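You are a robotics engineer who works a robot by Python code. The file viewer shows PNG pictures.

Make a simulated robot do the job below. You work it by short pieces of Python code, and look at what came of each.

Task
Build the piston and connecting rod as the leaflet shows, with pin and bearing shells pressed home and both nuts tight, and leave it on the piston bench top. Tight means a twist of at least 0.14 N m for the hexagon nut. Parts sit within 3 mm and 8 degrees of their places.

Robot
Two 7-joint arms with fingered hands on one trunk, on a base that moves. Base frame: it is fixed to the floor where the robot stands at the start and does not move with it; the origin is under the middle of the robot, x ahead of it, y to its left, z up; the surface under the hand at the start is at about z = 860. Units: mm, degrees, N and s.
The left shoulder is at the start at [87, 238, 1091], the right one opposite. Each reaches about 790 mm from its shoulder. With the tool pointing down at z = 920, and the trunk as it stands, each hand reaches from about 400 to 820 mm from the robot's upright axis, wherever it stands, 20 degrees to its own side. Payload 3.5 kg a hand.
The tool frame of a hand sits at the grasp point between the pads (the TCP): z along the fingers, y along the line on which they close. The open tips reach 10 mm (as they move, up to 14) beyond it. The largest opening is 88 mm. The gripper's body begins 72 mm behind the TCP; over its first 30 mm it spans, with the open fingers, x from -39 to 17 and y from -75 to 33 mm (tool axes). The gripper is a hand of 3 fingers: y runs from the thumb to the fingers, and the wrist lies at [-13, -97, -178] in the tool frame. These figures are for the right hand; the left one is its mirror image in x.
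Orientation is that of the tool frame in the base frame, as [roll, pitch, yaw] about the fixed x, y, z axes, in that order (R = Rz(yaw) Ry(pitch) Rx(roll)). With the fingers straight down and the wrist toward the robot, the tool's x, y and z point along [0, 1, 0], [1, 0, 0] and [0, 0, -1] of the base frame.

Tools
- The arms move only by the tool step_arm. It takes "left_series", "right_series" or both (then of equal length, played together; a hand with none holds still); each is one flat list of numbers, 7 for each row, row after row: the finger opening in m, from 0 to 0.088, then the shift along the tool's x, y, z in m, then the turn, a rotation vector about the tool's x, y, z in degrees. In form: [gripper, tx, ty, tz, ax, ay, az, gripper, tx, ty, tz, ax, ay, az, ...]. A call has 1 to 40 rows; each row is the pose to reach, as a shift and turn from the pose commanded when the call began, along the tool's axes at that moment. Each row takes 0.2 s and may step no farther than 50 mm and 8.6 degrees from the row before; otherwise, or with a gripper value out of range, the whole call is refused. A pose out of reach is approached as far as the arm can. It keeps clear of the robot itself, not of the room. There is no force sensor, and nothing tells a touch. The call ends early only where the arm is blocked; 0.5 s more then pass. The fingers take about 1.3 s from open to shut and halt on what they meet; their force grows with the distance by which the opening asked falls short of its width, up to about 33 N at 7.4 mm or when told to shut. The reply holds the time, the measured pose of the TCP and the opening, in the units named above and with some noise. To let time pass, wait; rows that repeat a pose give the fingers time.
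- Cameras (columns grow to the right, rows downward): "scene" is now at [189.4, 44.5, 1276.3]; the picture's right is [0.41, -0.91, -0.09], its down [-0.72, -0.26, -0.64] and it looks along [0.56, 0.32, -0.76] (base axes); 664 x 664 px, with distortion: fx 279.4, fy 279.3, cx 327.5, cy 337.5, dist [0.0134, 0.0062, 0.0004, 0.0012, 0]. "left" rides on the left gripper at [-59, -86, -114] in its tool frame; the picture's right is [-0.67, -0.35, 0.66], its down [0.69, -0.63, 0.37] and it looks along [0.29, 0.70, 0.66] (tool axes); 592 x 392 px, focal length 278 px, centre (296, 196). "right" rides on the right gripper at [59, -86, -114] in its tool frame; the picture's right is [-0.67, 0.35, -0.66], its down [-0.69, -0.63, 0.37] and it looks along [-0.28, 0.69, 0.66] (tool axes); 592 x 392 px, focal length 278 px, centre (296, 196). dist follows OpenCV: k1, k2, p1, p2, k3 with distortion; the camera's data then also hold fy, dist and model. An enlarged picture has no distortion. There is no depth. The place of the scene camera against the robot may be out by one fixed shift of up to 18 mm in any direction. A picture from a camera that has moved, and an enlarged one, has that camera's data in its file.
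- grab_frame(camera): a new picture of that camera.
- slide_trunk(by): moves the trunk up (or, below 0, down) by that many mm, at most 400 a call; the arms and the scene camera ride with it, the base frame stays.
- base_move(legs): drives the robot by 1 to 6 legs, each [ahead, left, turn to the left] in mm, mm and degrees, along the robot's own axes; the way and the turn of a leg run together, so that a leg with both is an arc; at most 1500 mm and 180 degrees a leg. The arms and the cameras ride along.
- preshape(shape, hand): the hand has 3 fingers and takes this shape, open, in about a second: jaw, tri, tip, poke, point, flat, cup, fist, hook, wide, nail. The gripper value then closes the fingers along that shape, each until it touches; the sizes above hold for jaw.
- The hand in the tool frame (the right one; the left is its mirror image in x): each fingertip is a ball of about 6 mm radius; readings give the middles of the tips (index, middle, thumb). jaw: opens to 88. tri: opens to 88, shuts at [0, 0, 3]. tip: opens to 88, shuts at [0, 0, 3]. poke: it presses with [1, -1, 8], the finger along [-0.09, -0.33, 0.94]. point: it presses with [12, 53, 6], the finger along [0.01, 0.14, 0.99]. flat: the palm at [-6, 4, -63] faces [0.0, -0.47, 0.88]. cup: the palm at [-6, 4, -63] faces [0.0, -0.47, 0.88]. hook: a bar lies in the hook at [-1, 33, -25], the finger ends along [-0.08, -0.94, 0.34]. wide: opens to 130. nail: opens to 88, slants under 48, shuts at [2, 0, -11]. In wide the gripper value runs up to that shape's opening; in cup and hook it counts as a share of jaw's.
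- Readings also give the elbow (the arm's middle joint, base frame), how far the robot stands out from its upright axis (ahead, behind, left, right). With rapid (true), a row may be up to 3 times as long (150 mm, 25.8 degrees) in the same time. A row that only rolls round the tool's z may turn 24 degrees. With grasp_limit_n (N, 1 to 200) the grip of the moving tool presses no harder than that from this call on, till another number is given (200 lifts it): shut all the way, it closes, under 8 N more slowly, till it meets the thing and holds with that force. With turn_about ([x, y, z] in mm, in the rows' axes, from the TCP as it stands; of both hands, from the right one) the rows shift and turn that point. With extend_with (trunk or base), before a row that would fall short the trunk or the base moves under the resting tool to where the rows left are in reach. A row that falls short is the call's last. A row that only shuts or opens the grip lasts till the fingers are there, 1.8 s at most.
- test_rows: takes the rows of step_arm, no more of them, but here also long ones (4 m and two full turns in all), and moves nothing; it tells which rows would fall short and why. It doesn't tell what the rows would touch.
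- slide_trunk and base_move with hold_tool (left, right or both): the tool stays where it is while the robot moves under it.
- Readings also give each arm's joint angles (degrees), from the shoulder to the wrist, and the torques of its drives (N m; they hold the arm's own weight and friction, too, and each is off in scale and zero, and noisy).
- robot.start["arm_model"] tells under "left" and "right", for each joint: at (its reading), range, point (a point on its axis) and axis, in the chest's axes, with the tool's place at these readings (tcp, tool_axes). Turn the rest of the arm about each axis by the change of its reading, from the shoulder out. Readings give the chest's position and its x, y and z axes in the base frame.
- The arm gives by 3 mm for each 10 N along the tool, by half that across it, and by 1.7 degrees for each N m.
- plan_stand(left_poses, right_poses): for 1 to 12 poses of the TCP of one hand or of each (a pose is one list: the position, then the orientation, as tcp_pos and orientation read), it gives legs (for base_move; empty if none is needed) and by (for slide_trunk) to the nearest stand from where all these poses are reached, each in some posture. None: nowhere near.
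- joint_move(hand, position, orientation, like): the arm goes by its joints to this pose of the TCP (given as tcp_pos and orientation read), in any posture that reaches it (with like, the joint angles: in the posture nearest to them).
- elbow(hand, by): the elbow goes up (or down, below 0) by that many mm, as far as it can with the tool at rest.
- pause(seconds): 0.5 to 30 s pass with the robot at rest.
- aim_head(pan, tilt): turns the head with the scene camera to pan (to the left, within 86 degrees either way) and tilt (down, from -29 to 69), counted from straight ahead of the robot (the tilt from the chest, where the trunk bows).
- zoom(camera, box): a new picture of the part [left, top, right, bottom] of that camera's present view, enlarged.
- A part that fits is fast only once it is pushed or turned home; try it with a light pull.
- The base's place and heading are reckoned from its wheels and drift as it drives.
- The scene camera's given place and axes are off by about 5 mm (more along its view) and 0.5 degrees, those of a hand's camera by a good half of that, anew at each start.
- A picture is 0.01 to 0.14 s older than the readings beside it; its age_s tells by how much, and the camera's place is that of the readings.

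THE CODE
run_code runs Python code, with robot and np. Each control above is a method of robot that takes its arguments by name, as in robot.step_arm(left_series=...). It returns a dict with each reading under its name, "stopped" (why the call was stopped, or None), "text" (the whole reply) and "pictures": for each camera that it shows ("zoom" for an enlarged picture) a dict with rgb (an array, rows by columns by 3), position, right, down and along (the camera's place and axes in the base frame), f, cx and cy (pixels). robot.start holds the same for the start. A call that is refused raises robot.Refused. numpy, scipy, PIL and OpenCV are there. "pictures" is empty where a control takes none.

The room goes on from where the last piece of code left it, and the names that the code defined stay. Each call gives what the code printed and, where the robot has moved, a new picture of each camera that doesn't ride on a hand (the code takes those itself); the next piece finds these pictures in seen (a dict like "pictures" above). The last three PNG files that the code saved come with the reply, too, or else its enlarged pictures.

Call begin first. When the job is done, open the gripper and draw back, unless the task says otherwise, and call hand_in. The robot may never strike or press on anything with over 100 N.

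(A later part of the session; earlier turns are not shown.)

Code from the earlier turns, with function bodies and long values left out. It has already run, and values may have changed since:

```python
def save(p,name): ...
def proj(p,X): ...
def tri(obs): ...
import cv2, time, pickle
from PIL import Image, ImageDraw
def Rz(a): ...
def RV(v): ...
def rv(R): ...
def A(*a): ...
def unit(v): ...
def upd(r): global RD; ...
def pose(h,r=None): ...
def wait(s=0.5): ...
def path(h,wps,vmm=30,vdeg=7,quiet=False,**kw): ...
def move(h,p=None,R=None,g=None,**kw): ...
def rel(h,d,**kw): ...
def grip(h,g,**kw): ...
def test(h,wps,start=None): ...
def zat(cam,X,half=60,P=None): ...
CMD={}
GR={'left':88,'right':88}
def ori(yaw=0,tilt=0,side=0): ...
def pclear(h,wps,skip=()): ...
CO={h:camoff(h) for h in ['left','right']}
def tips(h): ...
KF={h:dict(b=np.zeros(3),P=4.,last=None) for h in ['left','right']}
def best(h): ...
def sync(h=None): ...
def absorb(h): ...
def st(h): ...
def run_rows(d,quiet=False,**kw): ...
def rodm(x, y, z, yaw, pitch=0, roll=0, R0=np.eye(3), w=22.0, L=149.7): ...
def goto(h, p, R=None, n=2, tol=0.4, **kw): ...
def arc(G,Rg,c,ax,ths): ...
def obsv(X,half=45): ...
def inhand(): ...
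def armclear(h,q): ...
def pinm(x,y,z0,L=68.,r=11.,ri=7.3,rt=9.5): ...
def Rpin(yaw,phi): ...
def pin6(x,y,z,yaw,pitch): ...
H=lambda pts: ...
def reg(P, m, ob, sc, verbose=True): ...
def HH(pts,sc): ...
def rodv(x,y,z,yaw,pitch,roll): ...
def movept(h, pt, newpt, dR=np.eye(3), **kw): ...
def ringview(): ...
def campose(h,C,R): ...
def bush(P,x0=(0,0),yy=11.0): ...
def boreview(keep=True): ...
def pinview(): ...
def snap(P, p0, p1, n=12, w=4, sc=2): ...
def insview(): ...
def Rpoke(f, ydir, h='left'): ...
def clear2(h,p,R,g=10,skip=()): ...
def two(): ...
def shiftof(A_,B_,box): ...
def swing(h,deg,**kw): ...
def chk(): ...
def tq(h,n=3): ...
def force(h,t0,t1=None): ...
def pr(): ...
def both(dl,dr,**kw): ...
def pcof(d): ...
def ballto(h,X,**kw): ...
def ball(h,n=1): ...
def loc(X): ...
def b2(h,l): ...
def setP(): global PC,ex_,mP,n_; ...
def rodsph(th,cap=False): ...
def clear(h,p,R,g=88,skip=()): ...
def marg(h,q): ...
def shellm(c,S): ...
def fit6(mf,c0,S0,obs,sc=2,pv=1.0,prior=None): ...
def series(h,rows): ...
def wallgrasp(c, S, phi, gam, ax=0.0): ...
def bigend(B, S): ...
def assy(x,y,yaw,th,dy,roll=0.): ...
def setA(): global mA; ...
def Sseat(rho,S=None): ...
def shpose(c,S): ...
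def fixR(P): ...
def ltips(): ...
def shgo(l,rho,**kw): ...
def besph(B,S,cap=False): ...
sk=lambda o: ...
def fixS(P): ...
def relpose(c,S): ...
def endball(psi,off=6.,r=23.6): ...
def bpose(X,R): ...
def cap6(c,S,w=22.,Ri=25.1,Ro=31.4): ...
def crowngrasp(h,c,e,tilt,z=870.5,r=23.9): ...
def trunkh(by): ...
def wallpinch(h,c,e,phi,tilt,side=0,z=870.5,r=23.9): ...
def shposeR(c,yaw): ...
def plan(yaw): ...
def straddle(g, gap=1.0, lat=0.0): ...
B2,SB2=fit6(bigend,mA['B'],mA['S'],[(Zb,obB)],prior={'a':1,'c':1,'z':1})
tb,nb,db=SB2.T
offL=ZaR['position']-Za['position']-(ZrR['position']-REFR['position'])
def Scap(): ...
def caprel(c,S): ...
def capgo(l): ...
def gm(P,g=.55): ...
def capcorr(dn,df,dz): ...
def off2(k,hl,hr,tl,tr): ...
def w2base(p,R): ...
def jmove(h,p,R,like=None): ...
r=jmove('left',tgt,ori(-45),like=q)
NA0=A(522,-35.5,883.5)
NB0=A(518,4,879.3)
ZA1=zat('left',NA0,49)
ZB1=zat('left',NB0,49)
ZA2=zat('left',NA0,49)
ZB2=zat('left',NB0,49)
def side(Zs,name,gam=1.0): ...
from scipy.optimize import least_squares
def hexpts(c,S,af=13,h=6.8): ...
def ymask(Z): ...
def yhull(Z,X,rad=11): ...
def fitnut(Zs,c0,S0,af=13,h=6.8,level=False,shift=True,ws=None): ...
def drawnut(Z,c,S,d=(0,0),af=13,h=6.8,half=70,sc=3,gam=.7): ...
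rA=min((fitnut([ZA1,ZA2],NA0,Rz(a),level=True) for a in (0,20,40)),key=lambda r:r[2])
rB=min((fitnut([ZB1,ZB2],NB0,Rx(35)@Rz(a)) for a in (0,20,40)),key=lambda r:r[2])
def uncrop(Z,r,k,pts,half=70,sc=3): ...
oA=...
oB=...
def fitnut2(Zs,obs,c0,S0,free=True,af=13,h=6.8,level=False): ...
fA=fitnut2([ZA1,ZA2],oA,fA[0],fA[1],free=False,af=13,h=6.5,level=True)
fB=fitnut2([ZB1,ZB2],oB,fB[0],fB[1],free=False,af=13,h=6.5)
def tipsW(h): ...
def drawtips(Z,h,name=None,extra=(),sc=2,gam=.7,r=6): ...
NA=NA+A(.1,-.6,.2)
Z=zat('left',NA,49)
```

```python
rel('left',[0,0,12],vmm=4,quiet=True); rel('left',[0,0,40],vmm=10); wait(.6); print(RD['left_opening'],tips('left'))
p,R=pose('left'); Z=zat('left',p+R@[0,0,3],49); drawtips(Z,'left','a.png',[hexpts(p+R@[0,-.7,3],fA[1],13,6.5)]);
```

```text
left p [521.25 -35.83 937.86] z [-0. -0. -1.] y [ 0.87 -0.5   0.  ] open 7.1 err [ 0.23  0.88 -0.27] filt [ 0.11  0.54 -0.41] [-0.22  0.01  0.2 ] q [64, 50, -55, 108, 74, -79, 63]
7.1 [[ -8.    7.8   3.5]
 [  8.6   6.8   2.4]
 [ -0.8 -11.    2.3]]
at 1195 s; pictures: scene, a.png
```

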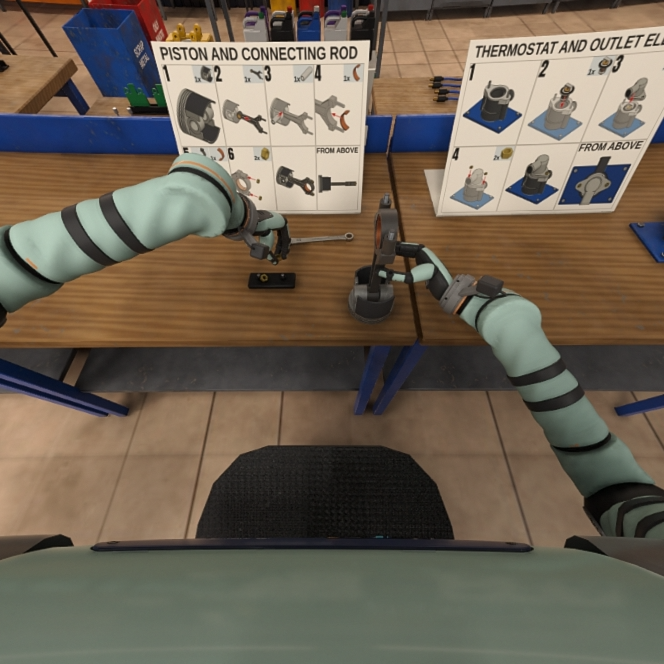

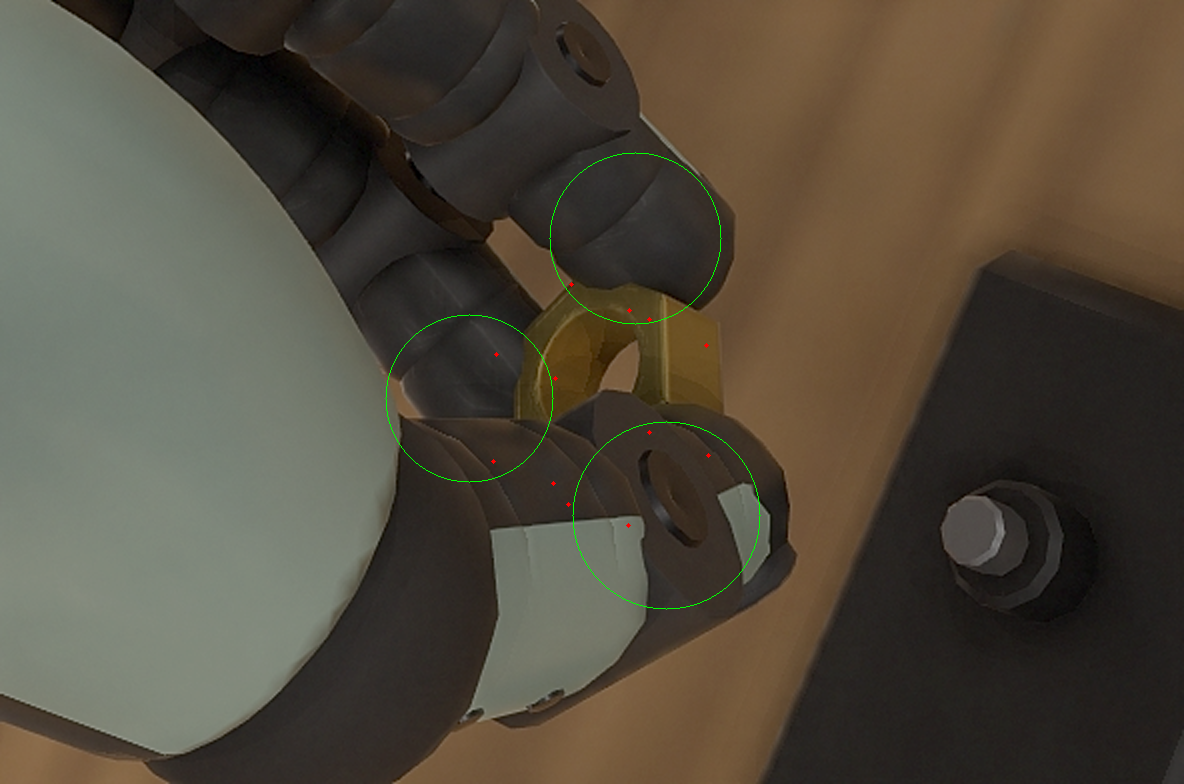

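```python
TF=B2+36*tb+36*db; TN=B2-36*tb+36*db
w=[(A(510,-60,1130),ori(-30),None),(TF+[0,0,45],ori(-30),None),(TF+[0,0,6.3+18],ori(-30),None)]
print(test('left',w),pclear('left',w))
path('left',w[:2],vmm=25,quiet=True); path('left',w[2:],vmm=8); wait(.7); st('left')
ZL=zat('left',TF+[0,0,8],60); ZR=zat('right',TF+[0,0,8],45); ZS=zat('scene',TF+[0,0,8],55)
def mark(Z,pts,gam=.6,sc=2,lines=()):
    im=(255*(np.asarray(Z['rgb']).astype(float)/255)**gam).astype(np.uint8)
    im=np.ascontiguousarray(cv2.resize(im,None,fx=sc,fy=sc,interpolation=cv2.INTER_CUBIC))
    for X,c in zip(pts,[(255,0,0),(0,255,0),(0,200,255),(255,255,0)]*3):
        for u in (proj(Z,X)+.5)*sc: cv2.circle(im,tuple(u.astype(int)),2,c,-1)
    return im
def circ(c,r,S=None,n=24):
    S=SB2 if S is None else S
    a=np.linspace(0,2*np.pi,n,endpoint=False); return c+r*(np.cos(a)[:,None]*S[:,0]+np.sin(a)[:,None]*S[:,1])
p,R=pose('left'); NT=A(-.5,-.3,3.5); SNT=ori(-30).T@fA[1]
for Z,n in ((ZL,'a.png'),(ZR,'b.png'),(ZS,'c.png')):
    Image.fromarray(mark(Z,[circ(TF,4),circ(B2+36*tb+23*db,8.65),hexpts(p+R@NT,R@SNT,13,6.5)],sc=2 if Z is not ZS else 1)).save(n)
```

```text
every row is in reach
left fingertips at the last pose, as now bent (base frame): [[510.0, 95.0, 1106.0], [514.0, 110.0, 1106.0], [494.0, 108.0, 1107.0]] (15.4, 'rod')
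left p [ 492.17 -216.71 1109.56] z [ 0. -0. -1.] y [ 0.87 -0.5   0.  ] open 8.2 err [-0.11  0.45  0.13] filt [-0.38  0.59  0.19] [-0.14 -0.04  0.1 ] q [99, 28, -61, 93, 95, -97, 85]
left p [ 492.17 -216.71 1109.56] z [-0. -0. -1.] y [ 0.87 -0.5   0.  ] open 8.2 err [0.01 0.53 0.33] filt [-0.38  0.59  0.19] [-0.22  0.01  0.2 ] q [99, 28, -61, 93, 95, -97, 85]
at 1200 s; pictures: scene, a.png, b.png, c.png
```

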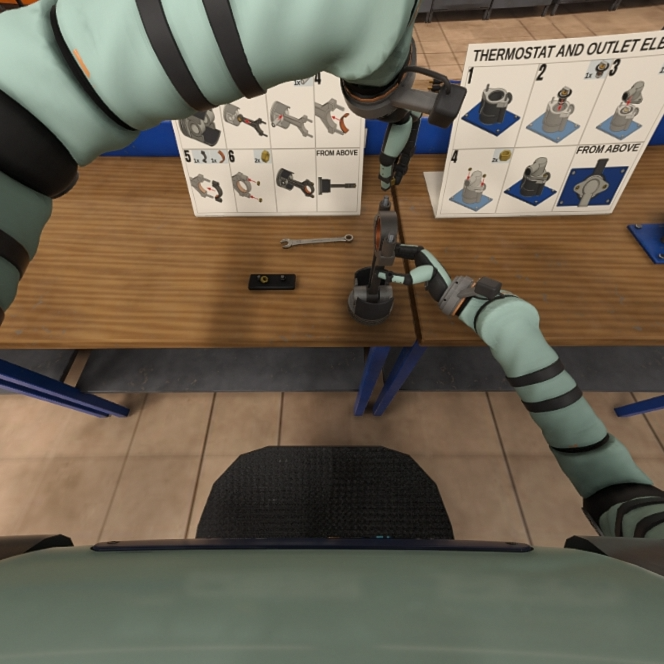

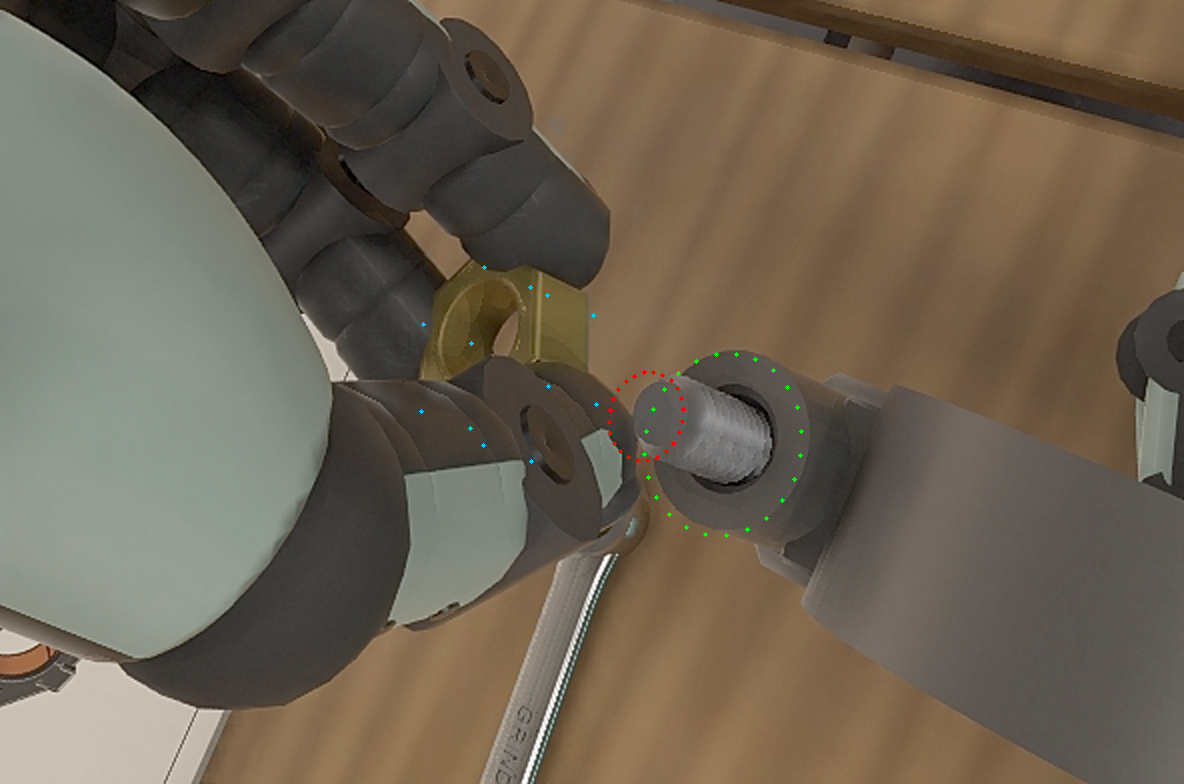

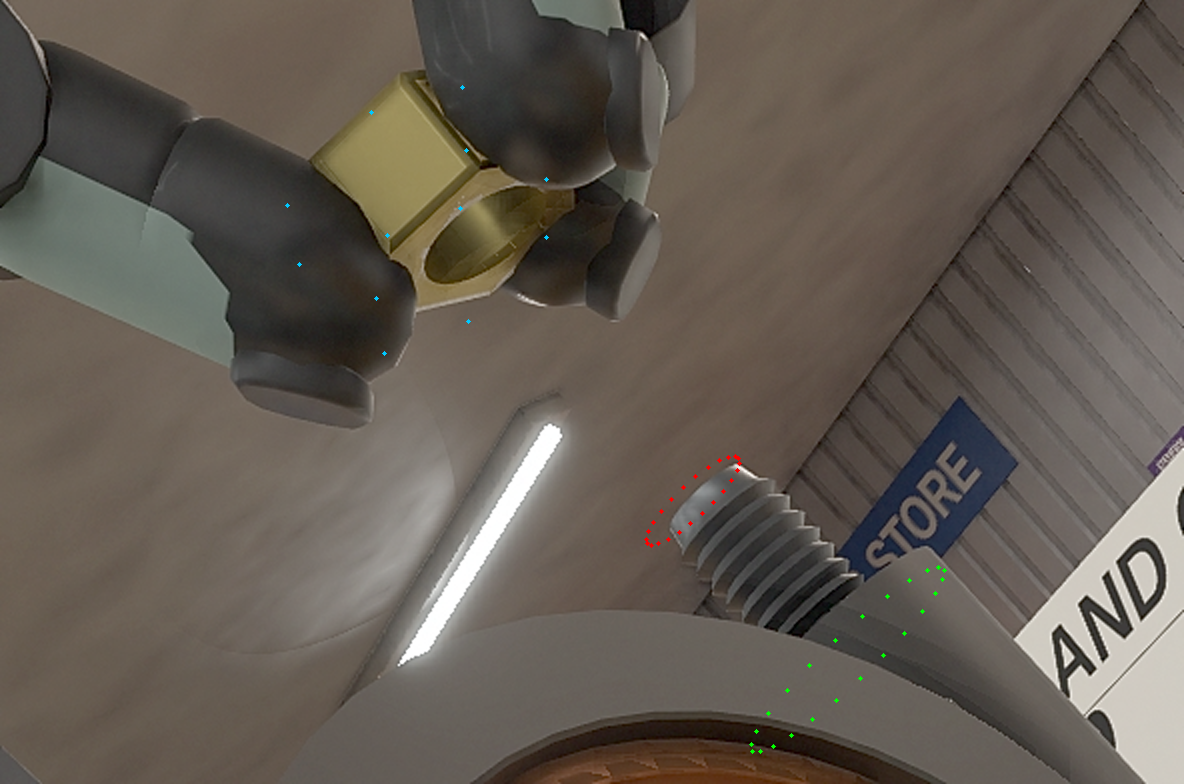

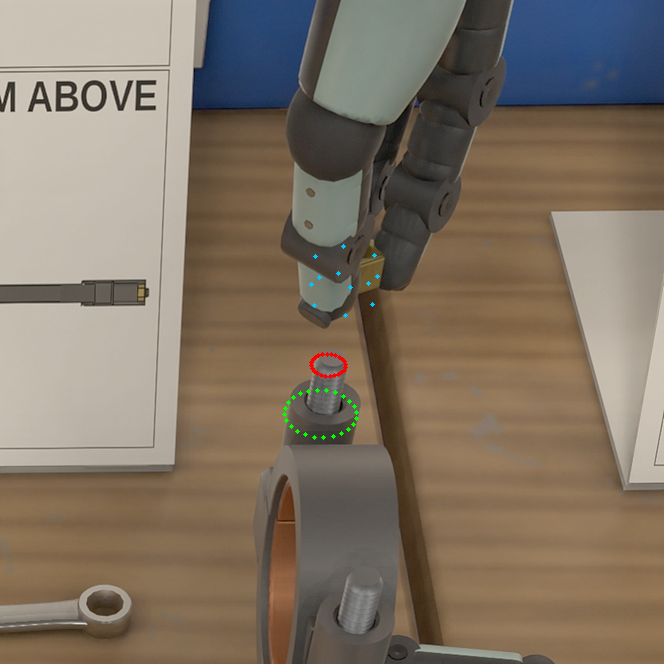

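```python
def H(pts,sc=2): return np.array(pts,float)/sc-.5
obs=[(H([(537,275),(532,362),(432,293)]),H([(587,292)])),(H([(400,72),(311,162)]),H([(483,167),(390,254),(415,310),(492,293)]))]
p,R=pose('left')
def fitnut3(Zs,obs,c0,S0,bores=(),wd=1.):
    def res(x):
        S=RV(x[3:6])@S0; o=[]
        for k,(Z,(t,b)) in enumerate(zip(Zs,obs)):
            d=x[6+2*k:8+2*k]; u=proj(Z,hexpts(x[:3],S,13,6.5))+d
            for P_,uu in ((t,u[:6]),(b,u[6:])):
                for p_ in P_: o+=list(uu[np.argmin(np.linalg.norm(uu-p_,axis=1))]-p_)
            o+=list(d*.15*wd)
        for k,s,uv in bores: o+=list(2*(proj(Zs[k],x[:3]+s*3.25*S[:,2])[0]+x[6+2*k:8+2*k]-uv))
        return np.array(o)
    r=least_squares(res,np.r_[c0,0,0,0,np.zeros(2*len(Zs))])
    return r.x[:3],RV(r.x[3:6])@S0,r.cost,r.x[6:]
fn=fitnut3([ZL,ZR],obs,p+R@NT+[1.5,-1,1.5],R@SNT,[(0,1,H((485,328))),(1,-1,H((482,235)))]); print(fn)
tip,e=tri([(ZL,*(H((660,415))-fn[3][:2])),(ZR,*(H((706,497))-fn[3][2:]))]); print(tip,e,TF)
print('nut in tool',R.T@(fn[0]-p), 'axis',fn[1][:,2],db)
d=fn[0]-tip; print('offset',SB2.T@d)
Image.fromarray(np.concatenate([drawnut(Z,fn[0],fn[1],fn[3][2*k:2*k+2],13,6.5,half=90) for k,Z in enumerate([ZL,ZR])],1)).save('a.png')
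```

```text
(array([ 496.91, -217.51, 1106.12]), array([[ 0.87, -0.48,  0.1 ],
       [ 0.48,  0.88,  0.02],
       [-0.09,  0.03,  1.  ]]), np.float64(66.5527997108134), array([ 18.63,  -0.63, -16.52,  -6.03]))
[ 496.09 -216.38 1083.61] [np.float64(0.12), np.float64(0.12)] [ 492.55 -217.31 1085.07]
nut in tool [1.54 4.13 3.58] axis [0.1  0.02 1.  ] [-0.01  0.02  1.  ]
offset [ 1.15 -1.59 22.46]
at 1200 s; pictures: a.png
```

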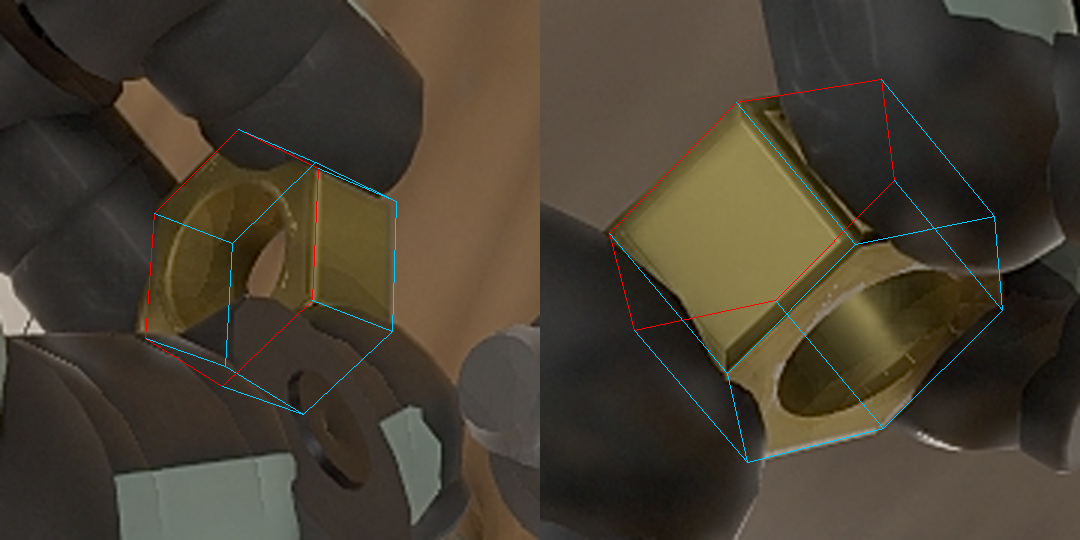

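```python
def align(a,b):
    a=unit(a); b=unit(b); v=np.cross(a,b); s=np.linalg.norm(v)
    return np.eye(3) if s<1e-9 else RV(v/s*np.degrees(np.arctan2(s,a@b)))
pc,Rc=CMD['left']; NTc=A(0,1.,3.5); cN=pc+Rc@NTc
Q=align(fn[1][:,2],db); print(rv(Q))
d=SB2.T@(fn[0]-tip); cN2=cN-SB2@(d-A(0,0,3.25+4))
R2=Q@Rc; move('left',cN2-R2@NTc,R2,vmm=5,vdeg=2); wait(.6)
def views(X,hl=49,hr=40):
    return zat('left',X,hl),zat('right',X,hr)
ZL,ZR=views(TF+[0,0,3]); Image.fromarray(mark(ZL,[])).save('a.png'); Image.fromarray(mark(ZR,[])).save('b.png')
```

```text
[-0.16 -6.39  0.13]
left p [ 491.32 -215.78 1094.15] z [ 0.11 -0.   -0.99] y [ 0.86 -0.5   0.1 ] open 8.2 err [ 0.7  -0.24  0.11] filt [0.08 0.24 0.15] [0.11 0.08 0.02] q [97, 29, -63, 99, 86, -96, 89]
at 1202 s; pictures: scene, a.png, b.png
```

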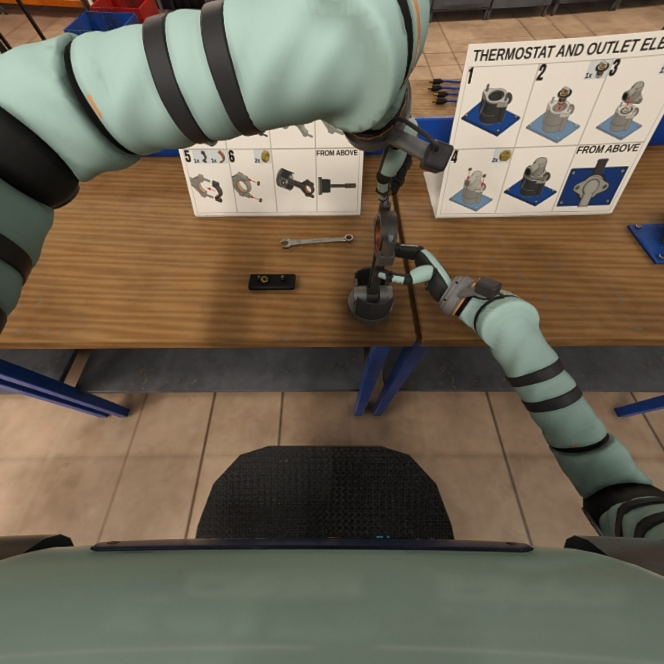

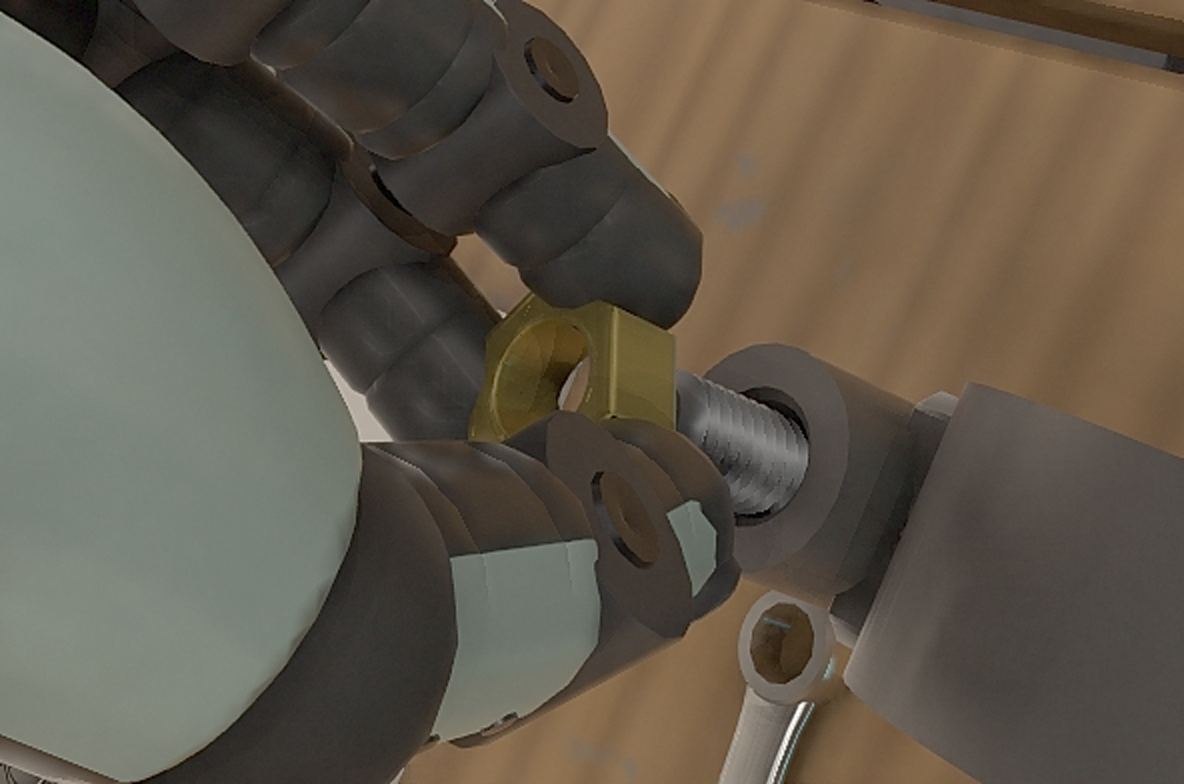

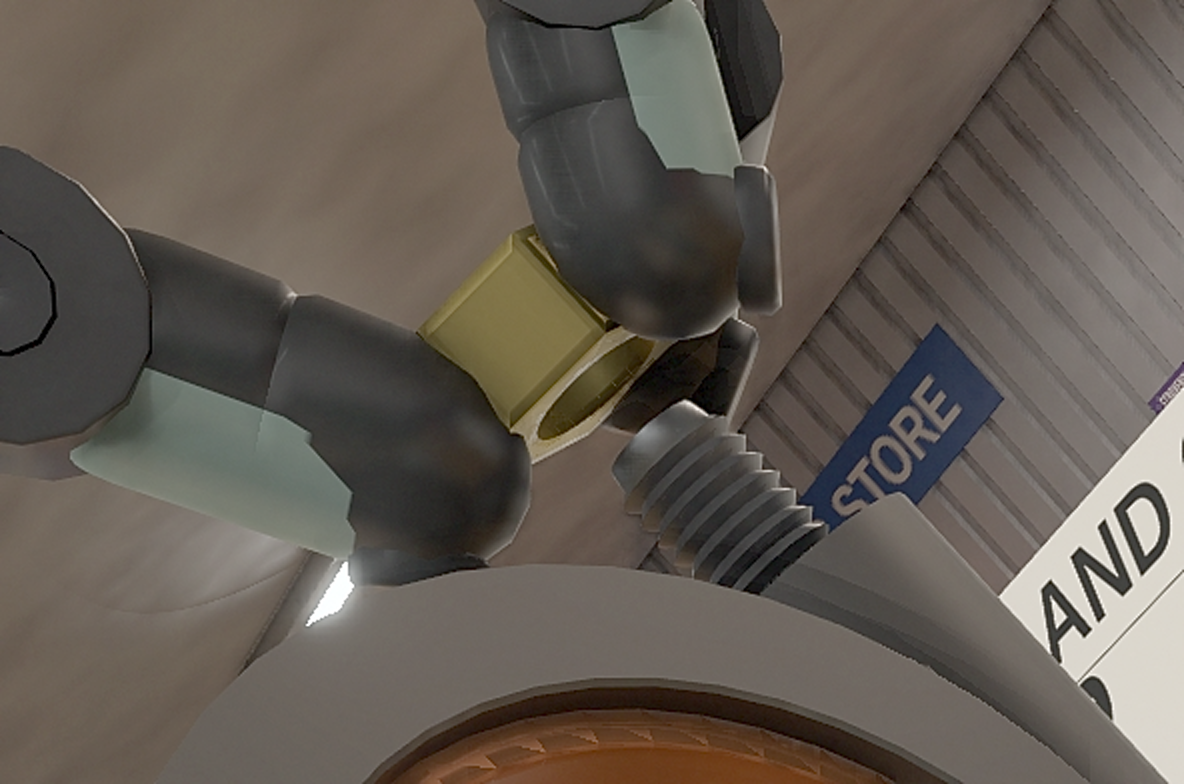

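```python
obs=[(H([(612,306),(610,418)]),H([(676,336)])),(H([(520,230),(417,333)]),H([(618,326),(512,430),(532,464),(585,440)]))]
p,R=pose('left')
fn=fitnut3([ZL,ZR],obs,p+R@NTc+[2,-1,0],Q@fn[1],[(0,1,H((543,378))),(1,-1,H((595,388)))],wd=3); print(fn)
# stud axis: boss centre in left picture, tip in right picture
def studfit(oL,oR):
    def res(x):
        return np.r_[proj(ZL,x-12.3*db)[0]+fn[3][:2]-H(oL), proj(ZR,x)[0]+fn[3][2:]-H(oR)]
    r=least_squares(res,TF); return r.x,r.fun
tip,e=studfit((763,455),(649,438)); print(tip,e)
d=SB2.T@(fn[0]-3.25*fn[1][:,2]-tip); print('offset bottom',d,'tilt',SB2.T@fn[1][:,2])
im=np.concatenate([drawnut(Z,fn[0],fn[1],fn[3][2*k:2*k+2],13,6.5,half=90) for k,Z in enumerate([ZL,ZR])],1); Image.fromarray(im).save('a.png')
```

```text
(array([ 492.76, -217.26, 1091.26]), array([[ 0.85, -0.52, -0.03],
       [ 0.52,  0.85,  0.  ],
       [ 0.03, -0.02,  1.  ]]), np.float64(147.5118219996276), array([ 5.16,  5.6 , -0.43, -5.82]))
[ 492.07 -218.13 1084.17] [ 0.45  1.23  0.39 -0.94]
offset bottom [0.83 0.8  3.84] tilt [-0.02 -0.02  1.  ]
at 1202 s; pictures: a.png
```

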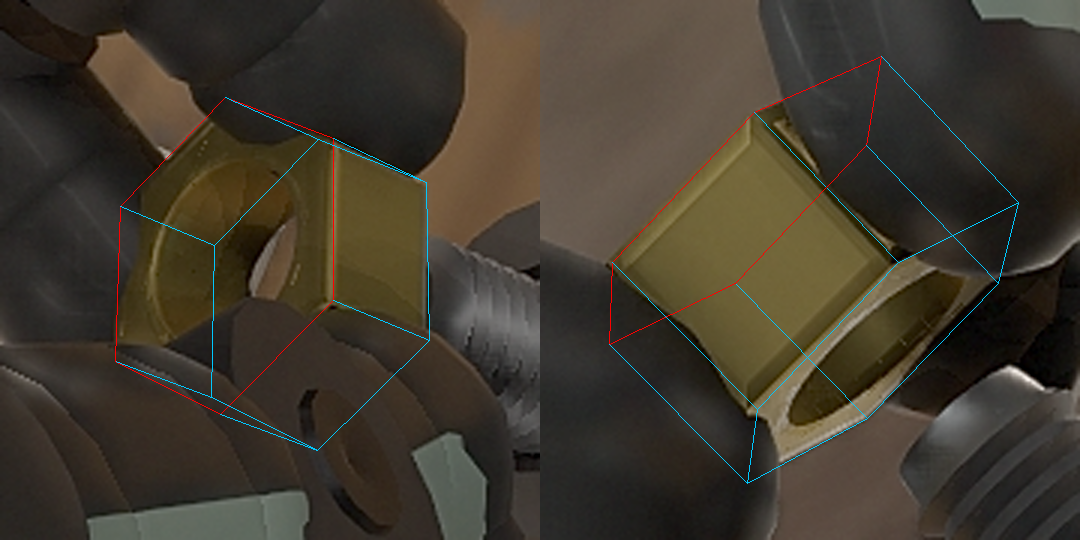

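```python
rel('left',SB2@A(-.8,-.8,-1.5),vmm=3,quiet=True); t0=tq('left',3)
ims=[]
for i in range(3):
    rel('left',-1.6*db,vmm=2,quiet=True); t1=tq('left',2); print(i,force('left',t0,t1),best('left')[0],RD['left_opening'])
    ims.append(mark(zat('right',TF,40),[],sc=1))
ims.append(mark(zat('left',TF,49),[],sc=1))
Image.fromarray(np.concatenate([np.concatenate(ims[:2],1),np.concatenate(ims[2:],1)],0)).save('a.png')
```

```text
0 [ 0.23 -0.17 -0.12] [ 490.56 -217.59 1090.33] 8.2
1 [ 0.28 -0.37 -0.24] [ 490.66 -217.35 1089.13] 8.2
2 [-0.9   0.33  0.16] [ 490.95 -216.7  1087.74] 5.9
at 1208 s; pictures: scene, a.png
```

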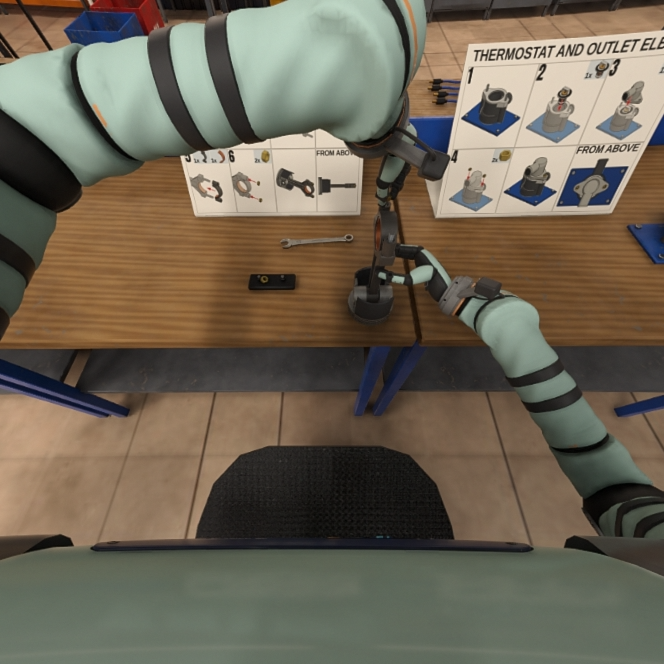

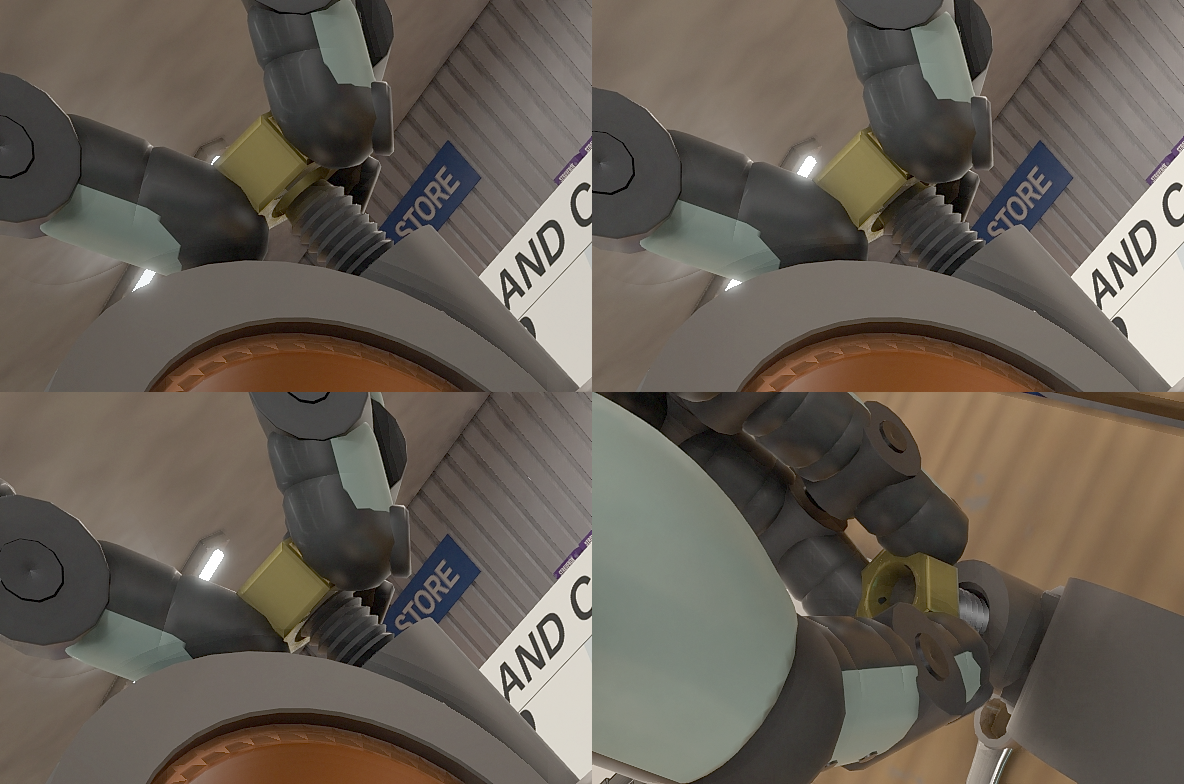

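```python
ims=[]
for i in range(2):
    rel('left',-1.0*db,vmm=2,quiet=True); t1=tq('left',2); print(i,force('left',t0,t1),best('left')[0],RD['left_opening'],tips('left').tolist())
    ims.append(np.concatenate([mark(zat('right',TF,40),[],sc=1),mark(zat('left',TF,49),[],sc=1)],1))
Image.fromarray(np.concatenate(ims,0)).save('a.png')
```

```text
0 [-0.95  0.42 -0.37] [ 490.59 -216.67 1087.01] 5.9 [[-8.1, 7.1, 3.2], [8.6, 6.8, 2.4], [0.1, -9.8, 2.1]]
1 [-0.13  0.22 -0.13] [ 490.85 -216.62 1085.85] 6.2 [[-6.5, 6.9, 3.2], [8.6, 6.8, 2.4], [0.1, -9.8, 2.1]]
at 1212 s; pictures: scene, a.png
```

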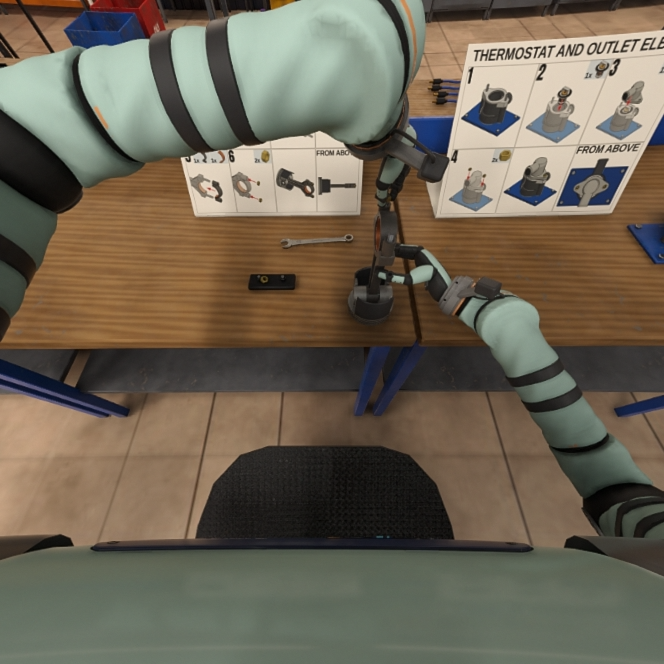

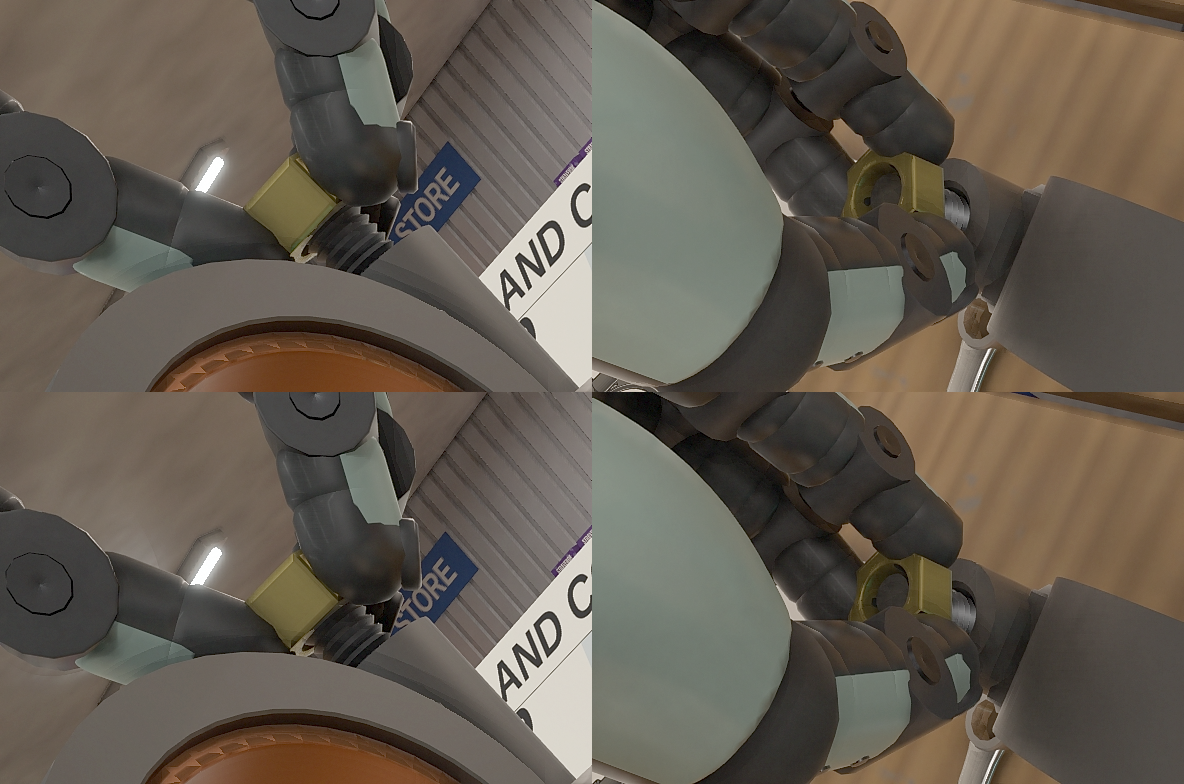

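```python
def ycen(Z):
    im=cv2.GaussianBlur(np.asarray(Z['rgb']).astype(float),(0,0),.8)
    m=((im[...,1]/(im[...,0]+1)>.8)&(im[...,2]/(im[...,1]+1)<.62)&(im[...,1]>25)).astype(np.uint8)
    m=cv2.morphologyEx(m,cv2.MORPH_OPEN,np.ones((3,3)))
    n,lab,stt,cen=cv2.connectedComponentsWithStats(m)
    if n<2: return None
    i=1+np.argmax(stt[1:,4]); return cen[i],stt[i,4]
BOXR=None
def zfix(cam,X,half):
    return zat(cam,X,half)
ims=[]
Z=zat('right',TF,40); print(ycen(Z))
for i in range(4):
    rel('left',-1.0*db,vmm=2,quiet=True); t1=tq('left',2); F=force('left',t0,t1); Z=zat('right',TF,40)
    print(i,F,best('left')[0],RD['left_opening'],ycen(Z),proj(Z,TF))
    ims.append(mark(Z,[],sc=1))
    if F[2]<-2.5: break
while len(ims)<4: ims.append(mark(zat('left',TF,49),[],sc=1))
Image.fromarray(np.concatenate([np.concatenate(ims[:2],1),np.concatenate(ims[2:],1)],0)).save('a.png')
```

```text
(array([291.3 , 207.44]), np.int32(4428))
0 [-0.13  0.76 -0.67] [ 491.48 -216.49 1084.77] 6.2 (array([303.86, 216.  ]), np.int32(4341)) [[297.91 197.75]]
1 [-0.87 -0.04 -1.92] [ 491.1  -216.46 1084.18] 5.2 (array([303.34, 215.69]), np.int32(4358)) [[297.85 198.12]]
2 [-1.02  0.27 -2.62] [ 491.11 -216.8  1083.16] 6.6 (array([305.35, 216.13]), np.int32(4397)) [[297.91 197.85]]
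at 1216 s; pictures: scene, a.png
```

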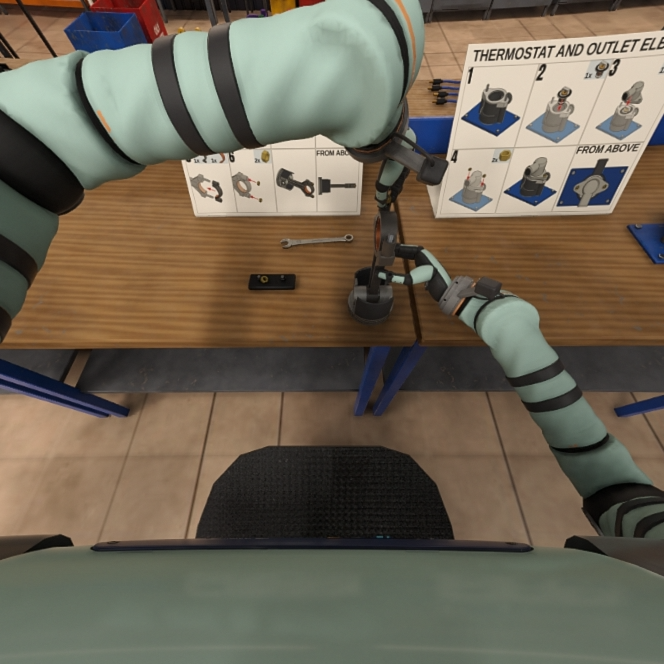

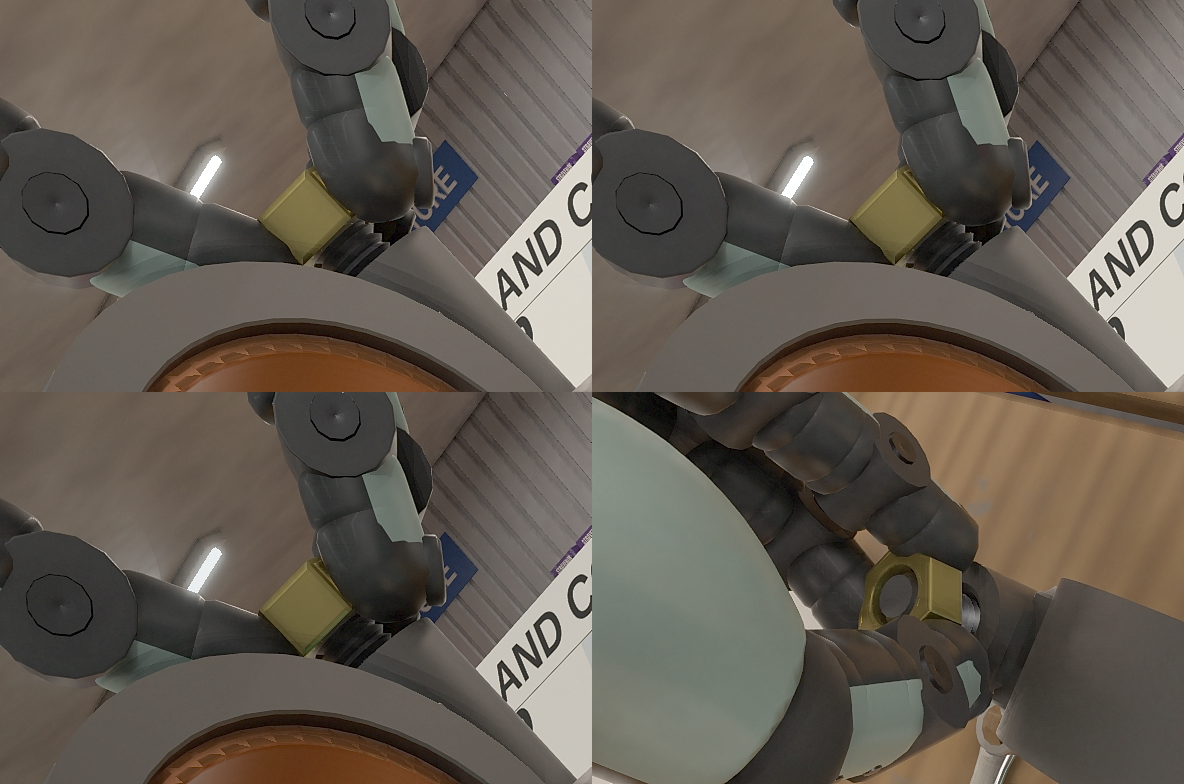

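```python
AXF=A(492.3,-217.4,1080.3)
def turn(h,ax,deg,dz=0,step=7.5,**kw):
    p,R=CMD[h]; b=KF[h]['b']; n=max(1,int(np.ceil(abs(deg)/step)))
    rows=[(ax+RV(db*deg*f)@(p+b-ax)-b+dz*f*db,RV(db*deg*f)@R,None) for f in np.linspace(0,1,n+1)[1:]]
    return run_rows({h:rows},quiet=True,**kw)
p,R=CMD['left']; print(test('left',[(AXF+RV(db*a)@(p-AXF),RV(db*a)@R,None) for a in (-25,-50,-75)]))
r=turn('left',AXF,-75,dz=-.2,step=5); print(r['stopped']); wait(.6); st('left'); print(tips('left'))
im=np.concatenate([mark(zat('right',TF,40),[],sc=1),mark(zat('left',TF,49),[],sc=1)],1); Image.fromarray(im).save('a.png')
```

```text
every row is in reach
left fingertips at the last pose, as now bent (base frame): [[496.0, 100.0, 1079.0], [512.0, 99.0, 1081.0], [506.0, 116.0, 1081.0]]
Traceback (most recent call last):
  File "code218", line 7, in <module>
    r=turn('left',AXF,-75,dz=-.2,step=5); print(r['stopped']); wait(.6); st('left'); print(tips('left'))
  File "code218", line 5, in turn
    return run_rows({h:rows},quiet=True,**kw)
  File "code32", line 22, in run_rows
    r=_rr(d,True,**kw)
  File "code11", line 9, in run_rows
    r=upd(robot.step_arm(**{h+'_series':flat(h,v[i:j]) for h,v in d.items()},**kw))
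                                        ~~~~^^^^^^^^^^
TypeError: float() argument must be a string or a real number, not 'NoneType'
at 1216 s; pictures: scene
```

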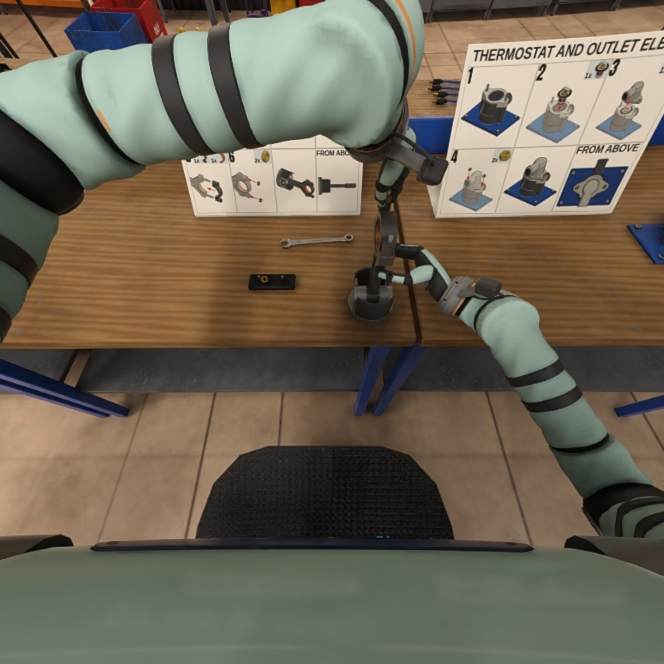

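```python
def turn(h,ax,deg,dz=0,step=7.5,**kw):
    p,R=CMD[h]; b=KF[h]['b']; n=max(1,int(np.ceil(abs(deg)/step)))
    rows=[(ax+RV(db*deg*f)@(p+b-ax)-b+dz*f*db,RV(db*deg*f)@R,GR[h]) for f in np.linspace(0,1,n+1)[1:]]
    return run_rows({h:rows},quiet=True,**kw)
print(GR)
r=turn('left',AXF,-75,dz=-.2,step=5); print(r['stopped']); wait(.6); st('left'); print(tips('left'))
im=np.concatenate([mark(zat('right',TF,40),[],sc=1),mark(zat('left',TF,49),[],sc=1)],1); Image.fromarray(im).save('a.png')
```

```text
{'left': 0, 'right': 0}
None
left p [ 492.29 -216.27 1083.15] z [ 0.06 -0.11 -0.99] y [-0.26 -0.96  0.09] open 6.7 err [0.19 0.15 0.59] filt [0.32 0.08 0.64] [-0.08  0.    0.11] q [86, 23, -45, 74, 126, -93, -14]
[[ -8.4   6.7   4. ]
 [  8.6   6.8   2.4]
 [  0.8 -10.    0.6]]
at 1220 s; pictures: scene, a.png
```

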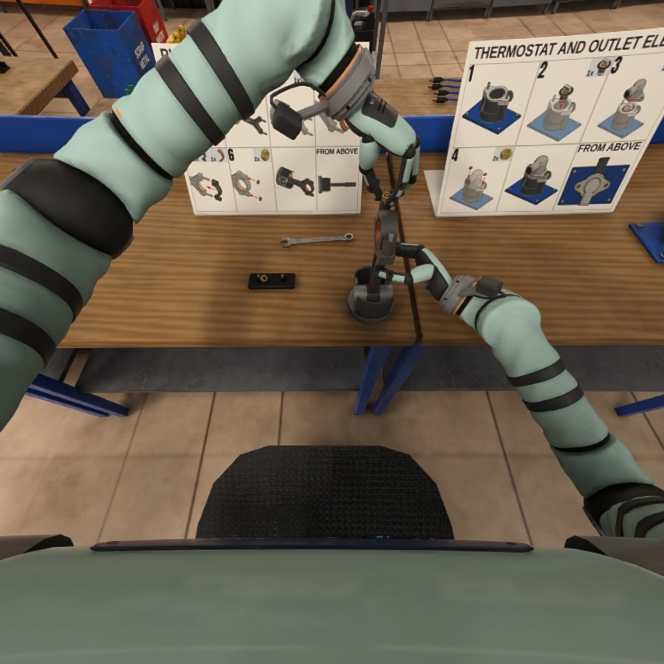

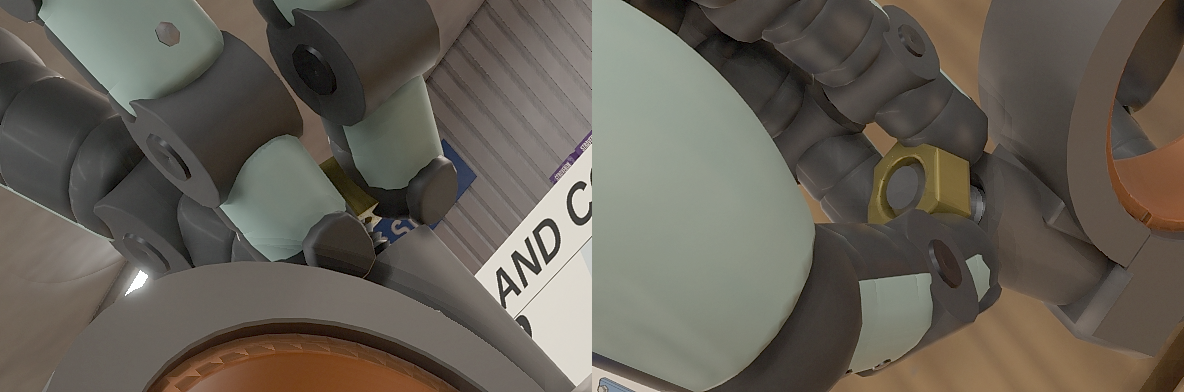

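```python
grip('left',21); wait(.5)
QD=align(A(0,0,1),db)
def RY(yaw): return QD@ori(yaw)
def above(ax,hc,yaw,yo=0.):
    # TCP so that ball centres are hc above parting face, nut axis through tool (0,yo)
    R=RY(yaw); c=ax+(hc-(ax-B2)@db)*db
    return c-R@A(0,yo,3),R
p,R=above(AXF,33.5,-105); move('left',p-KF['left']['b'],R,vmm=3,vdeg=2,quiet=True)
turn('left',AXF,60); wait(.6); st('left')
ZR=zat('right',TF,40); ZL=zat('left',TF-[0,0,4],49); ZS=zat('scene',TF,55)
Image.fromarray(mark(ZL,[])).save('a.png'); Image.fromarray(mark(ZR,[],sc=1)).save('b.png'); save(ZS,'c.png')
```

```text
left p [ 492.25 -216.09 1083.37] z [ 0.06 -0.11 -0.99] y [-0.26 -0.96  0.09] open 22.1 err [0.24 0.44 1.09] filt [0.28 0.25 0.86] [-0.08  0.    0.01] q [86, 23, -45, 74, 126, -93, -14]
left p [ 492.17 -217.99 1084.2 ] z [ 0.01 -0.02 -1.  ] y [ 0.71 -0.71  0.03] open 21.7 err [ 0.32 -0.1  -0.52] filt [-0.17 -0.17 -0.52] [-0.19 -0.06  0.1 ] q [96, 31, -63, 94, 94, -82, 65]
at 1226 s; pictures: scene, a.png, b.png, c.png
```

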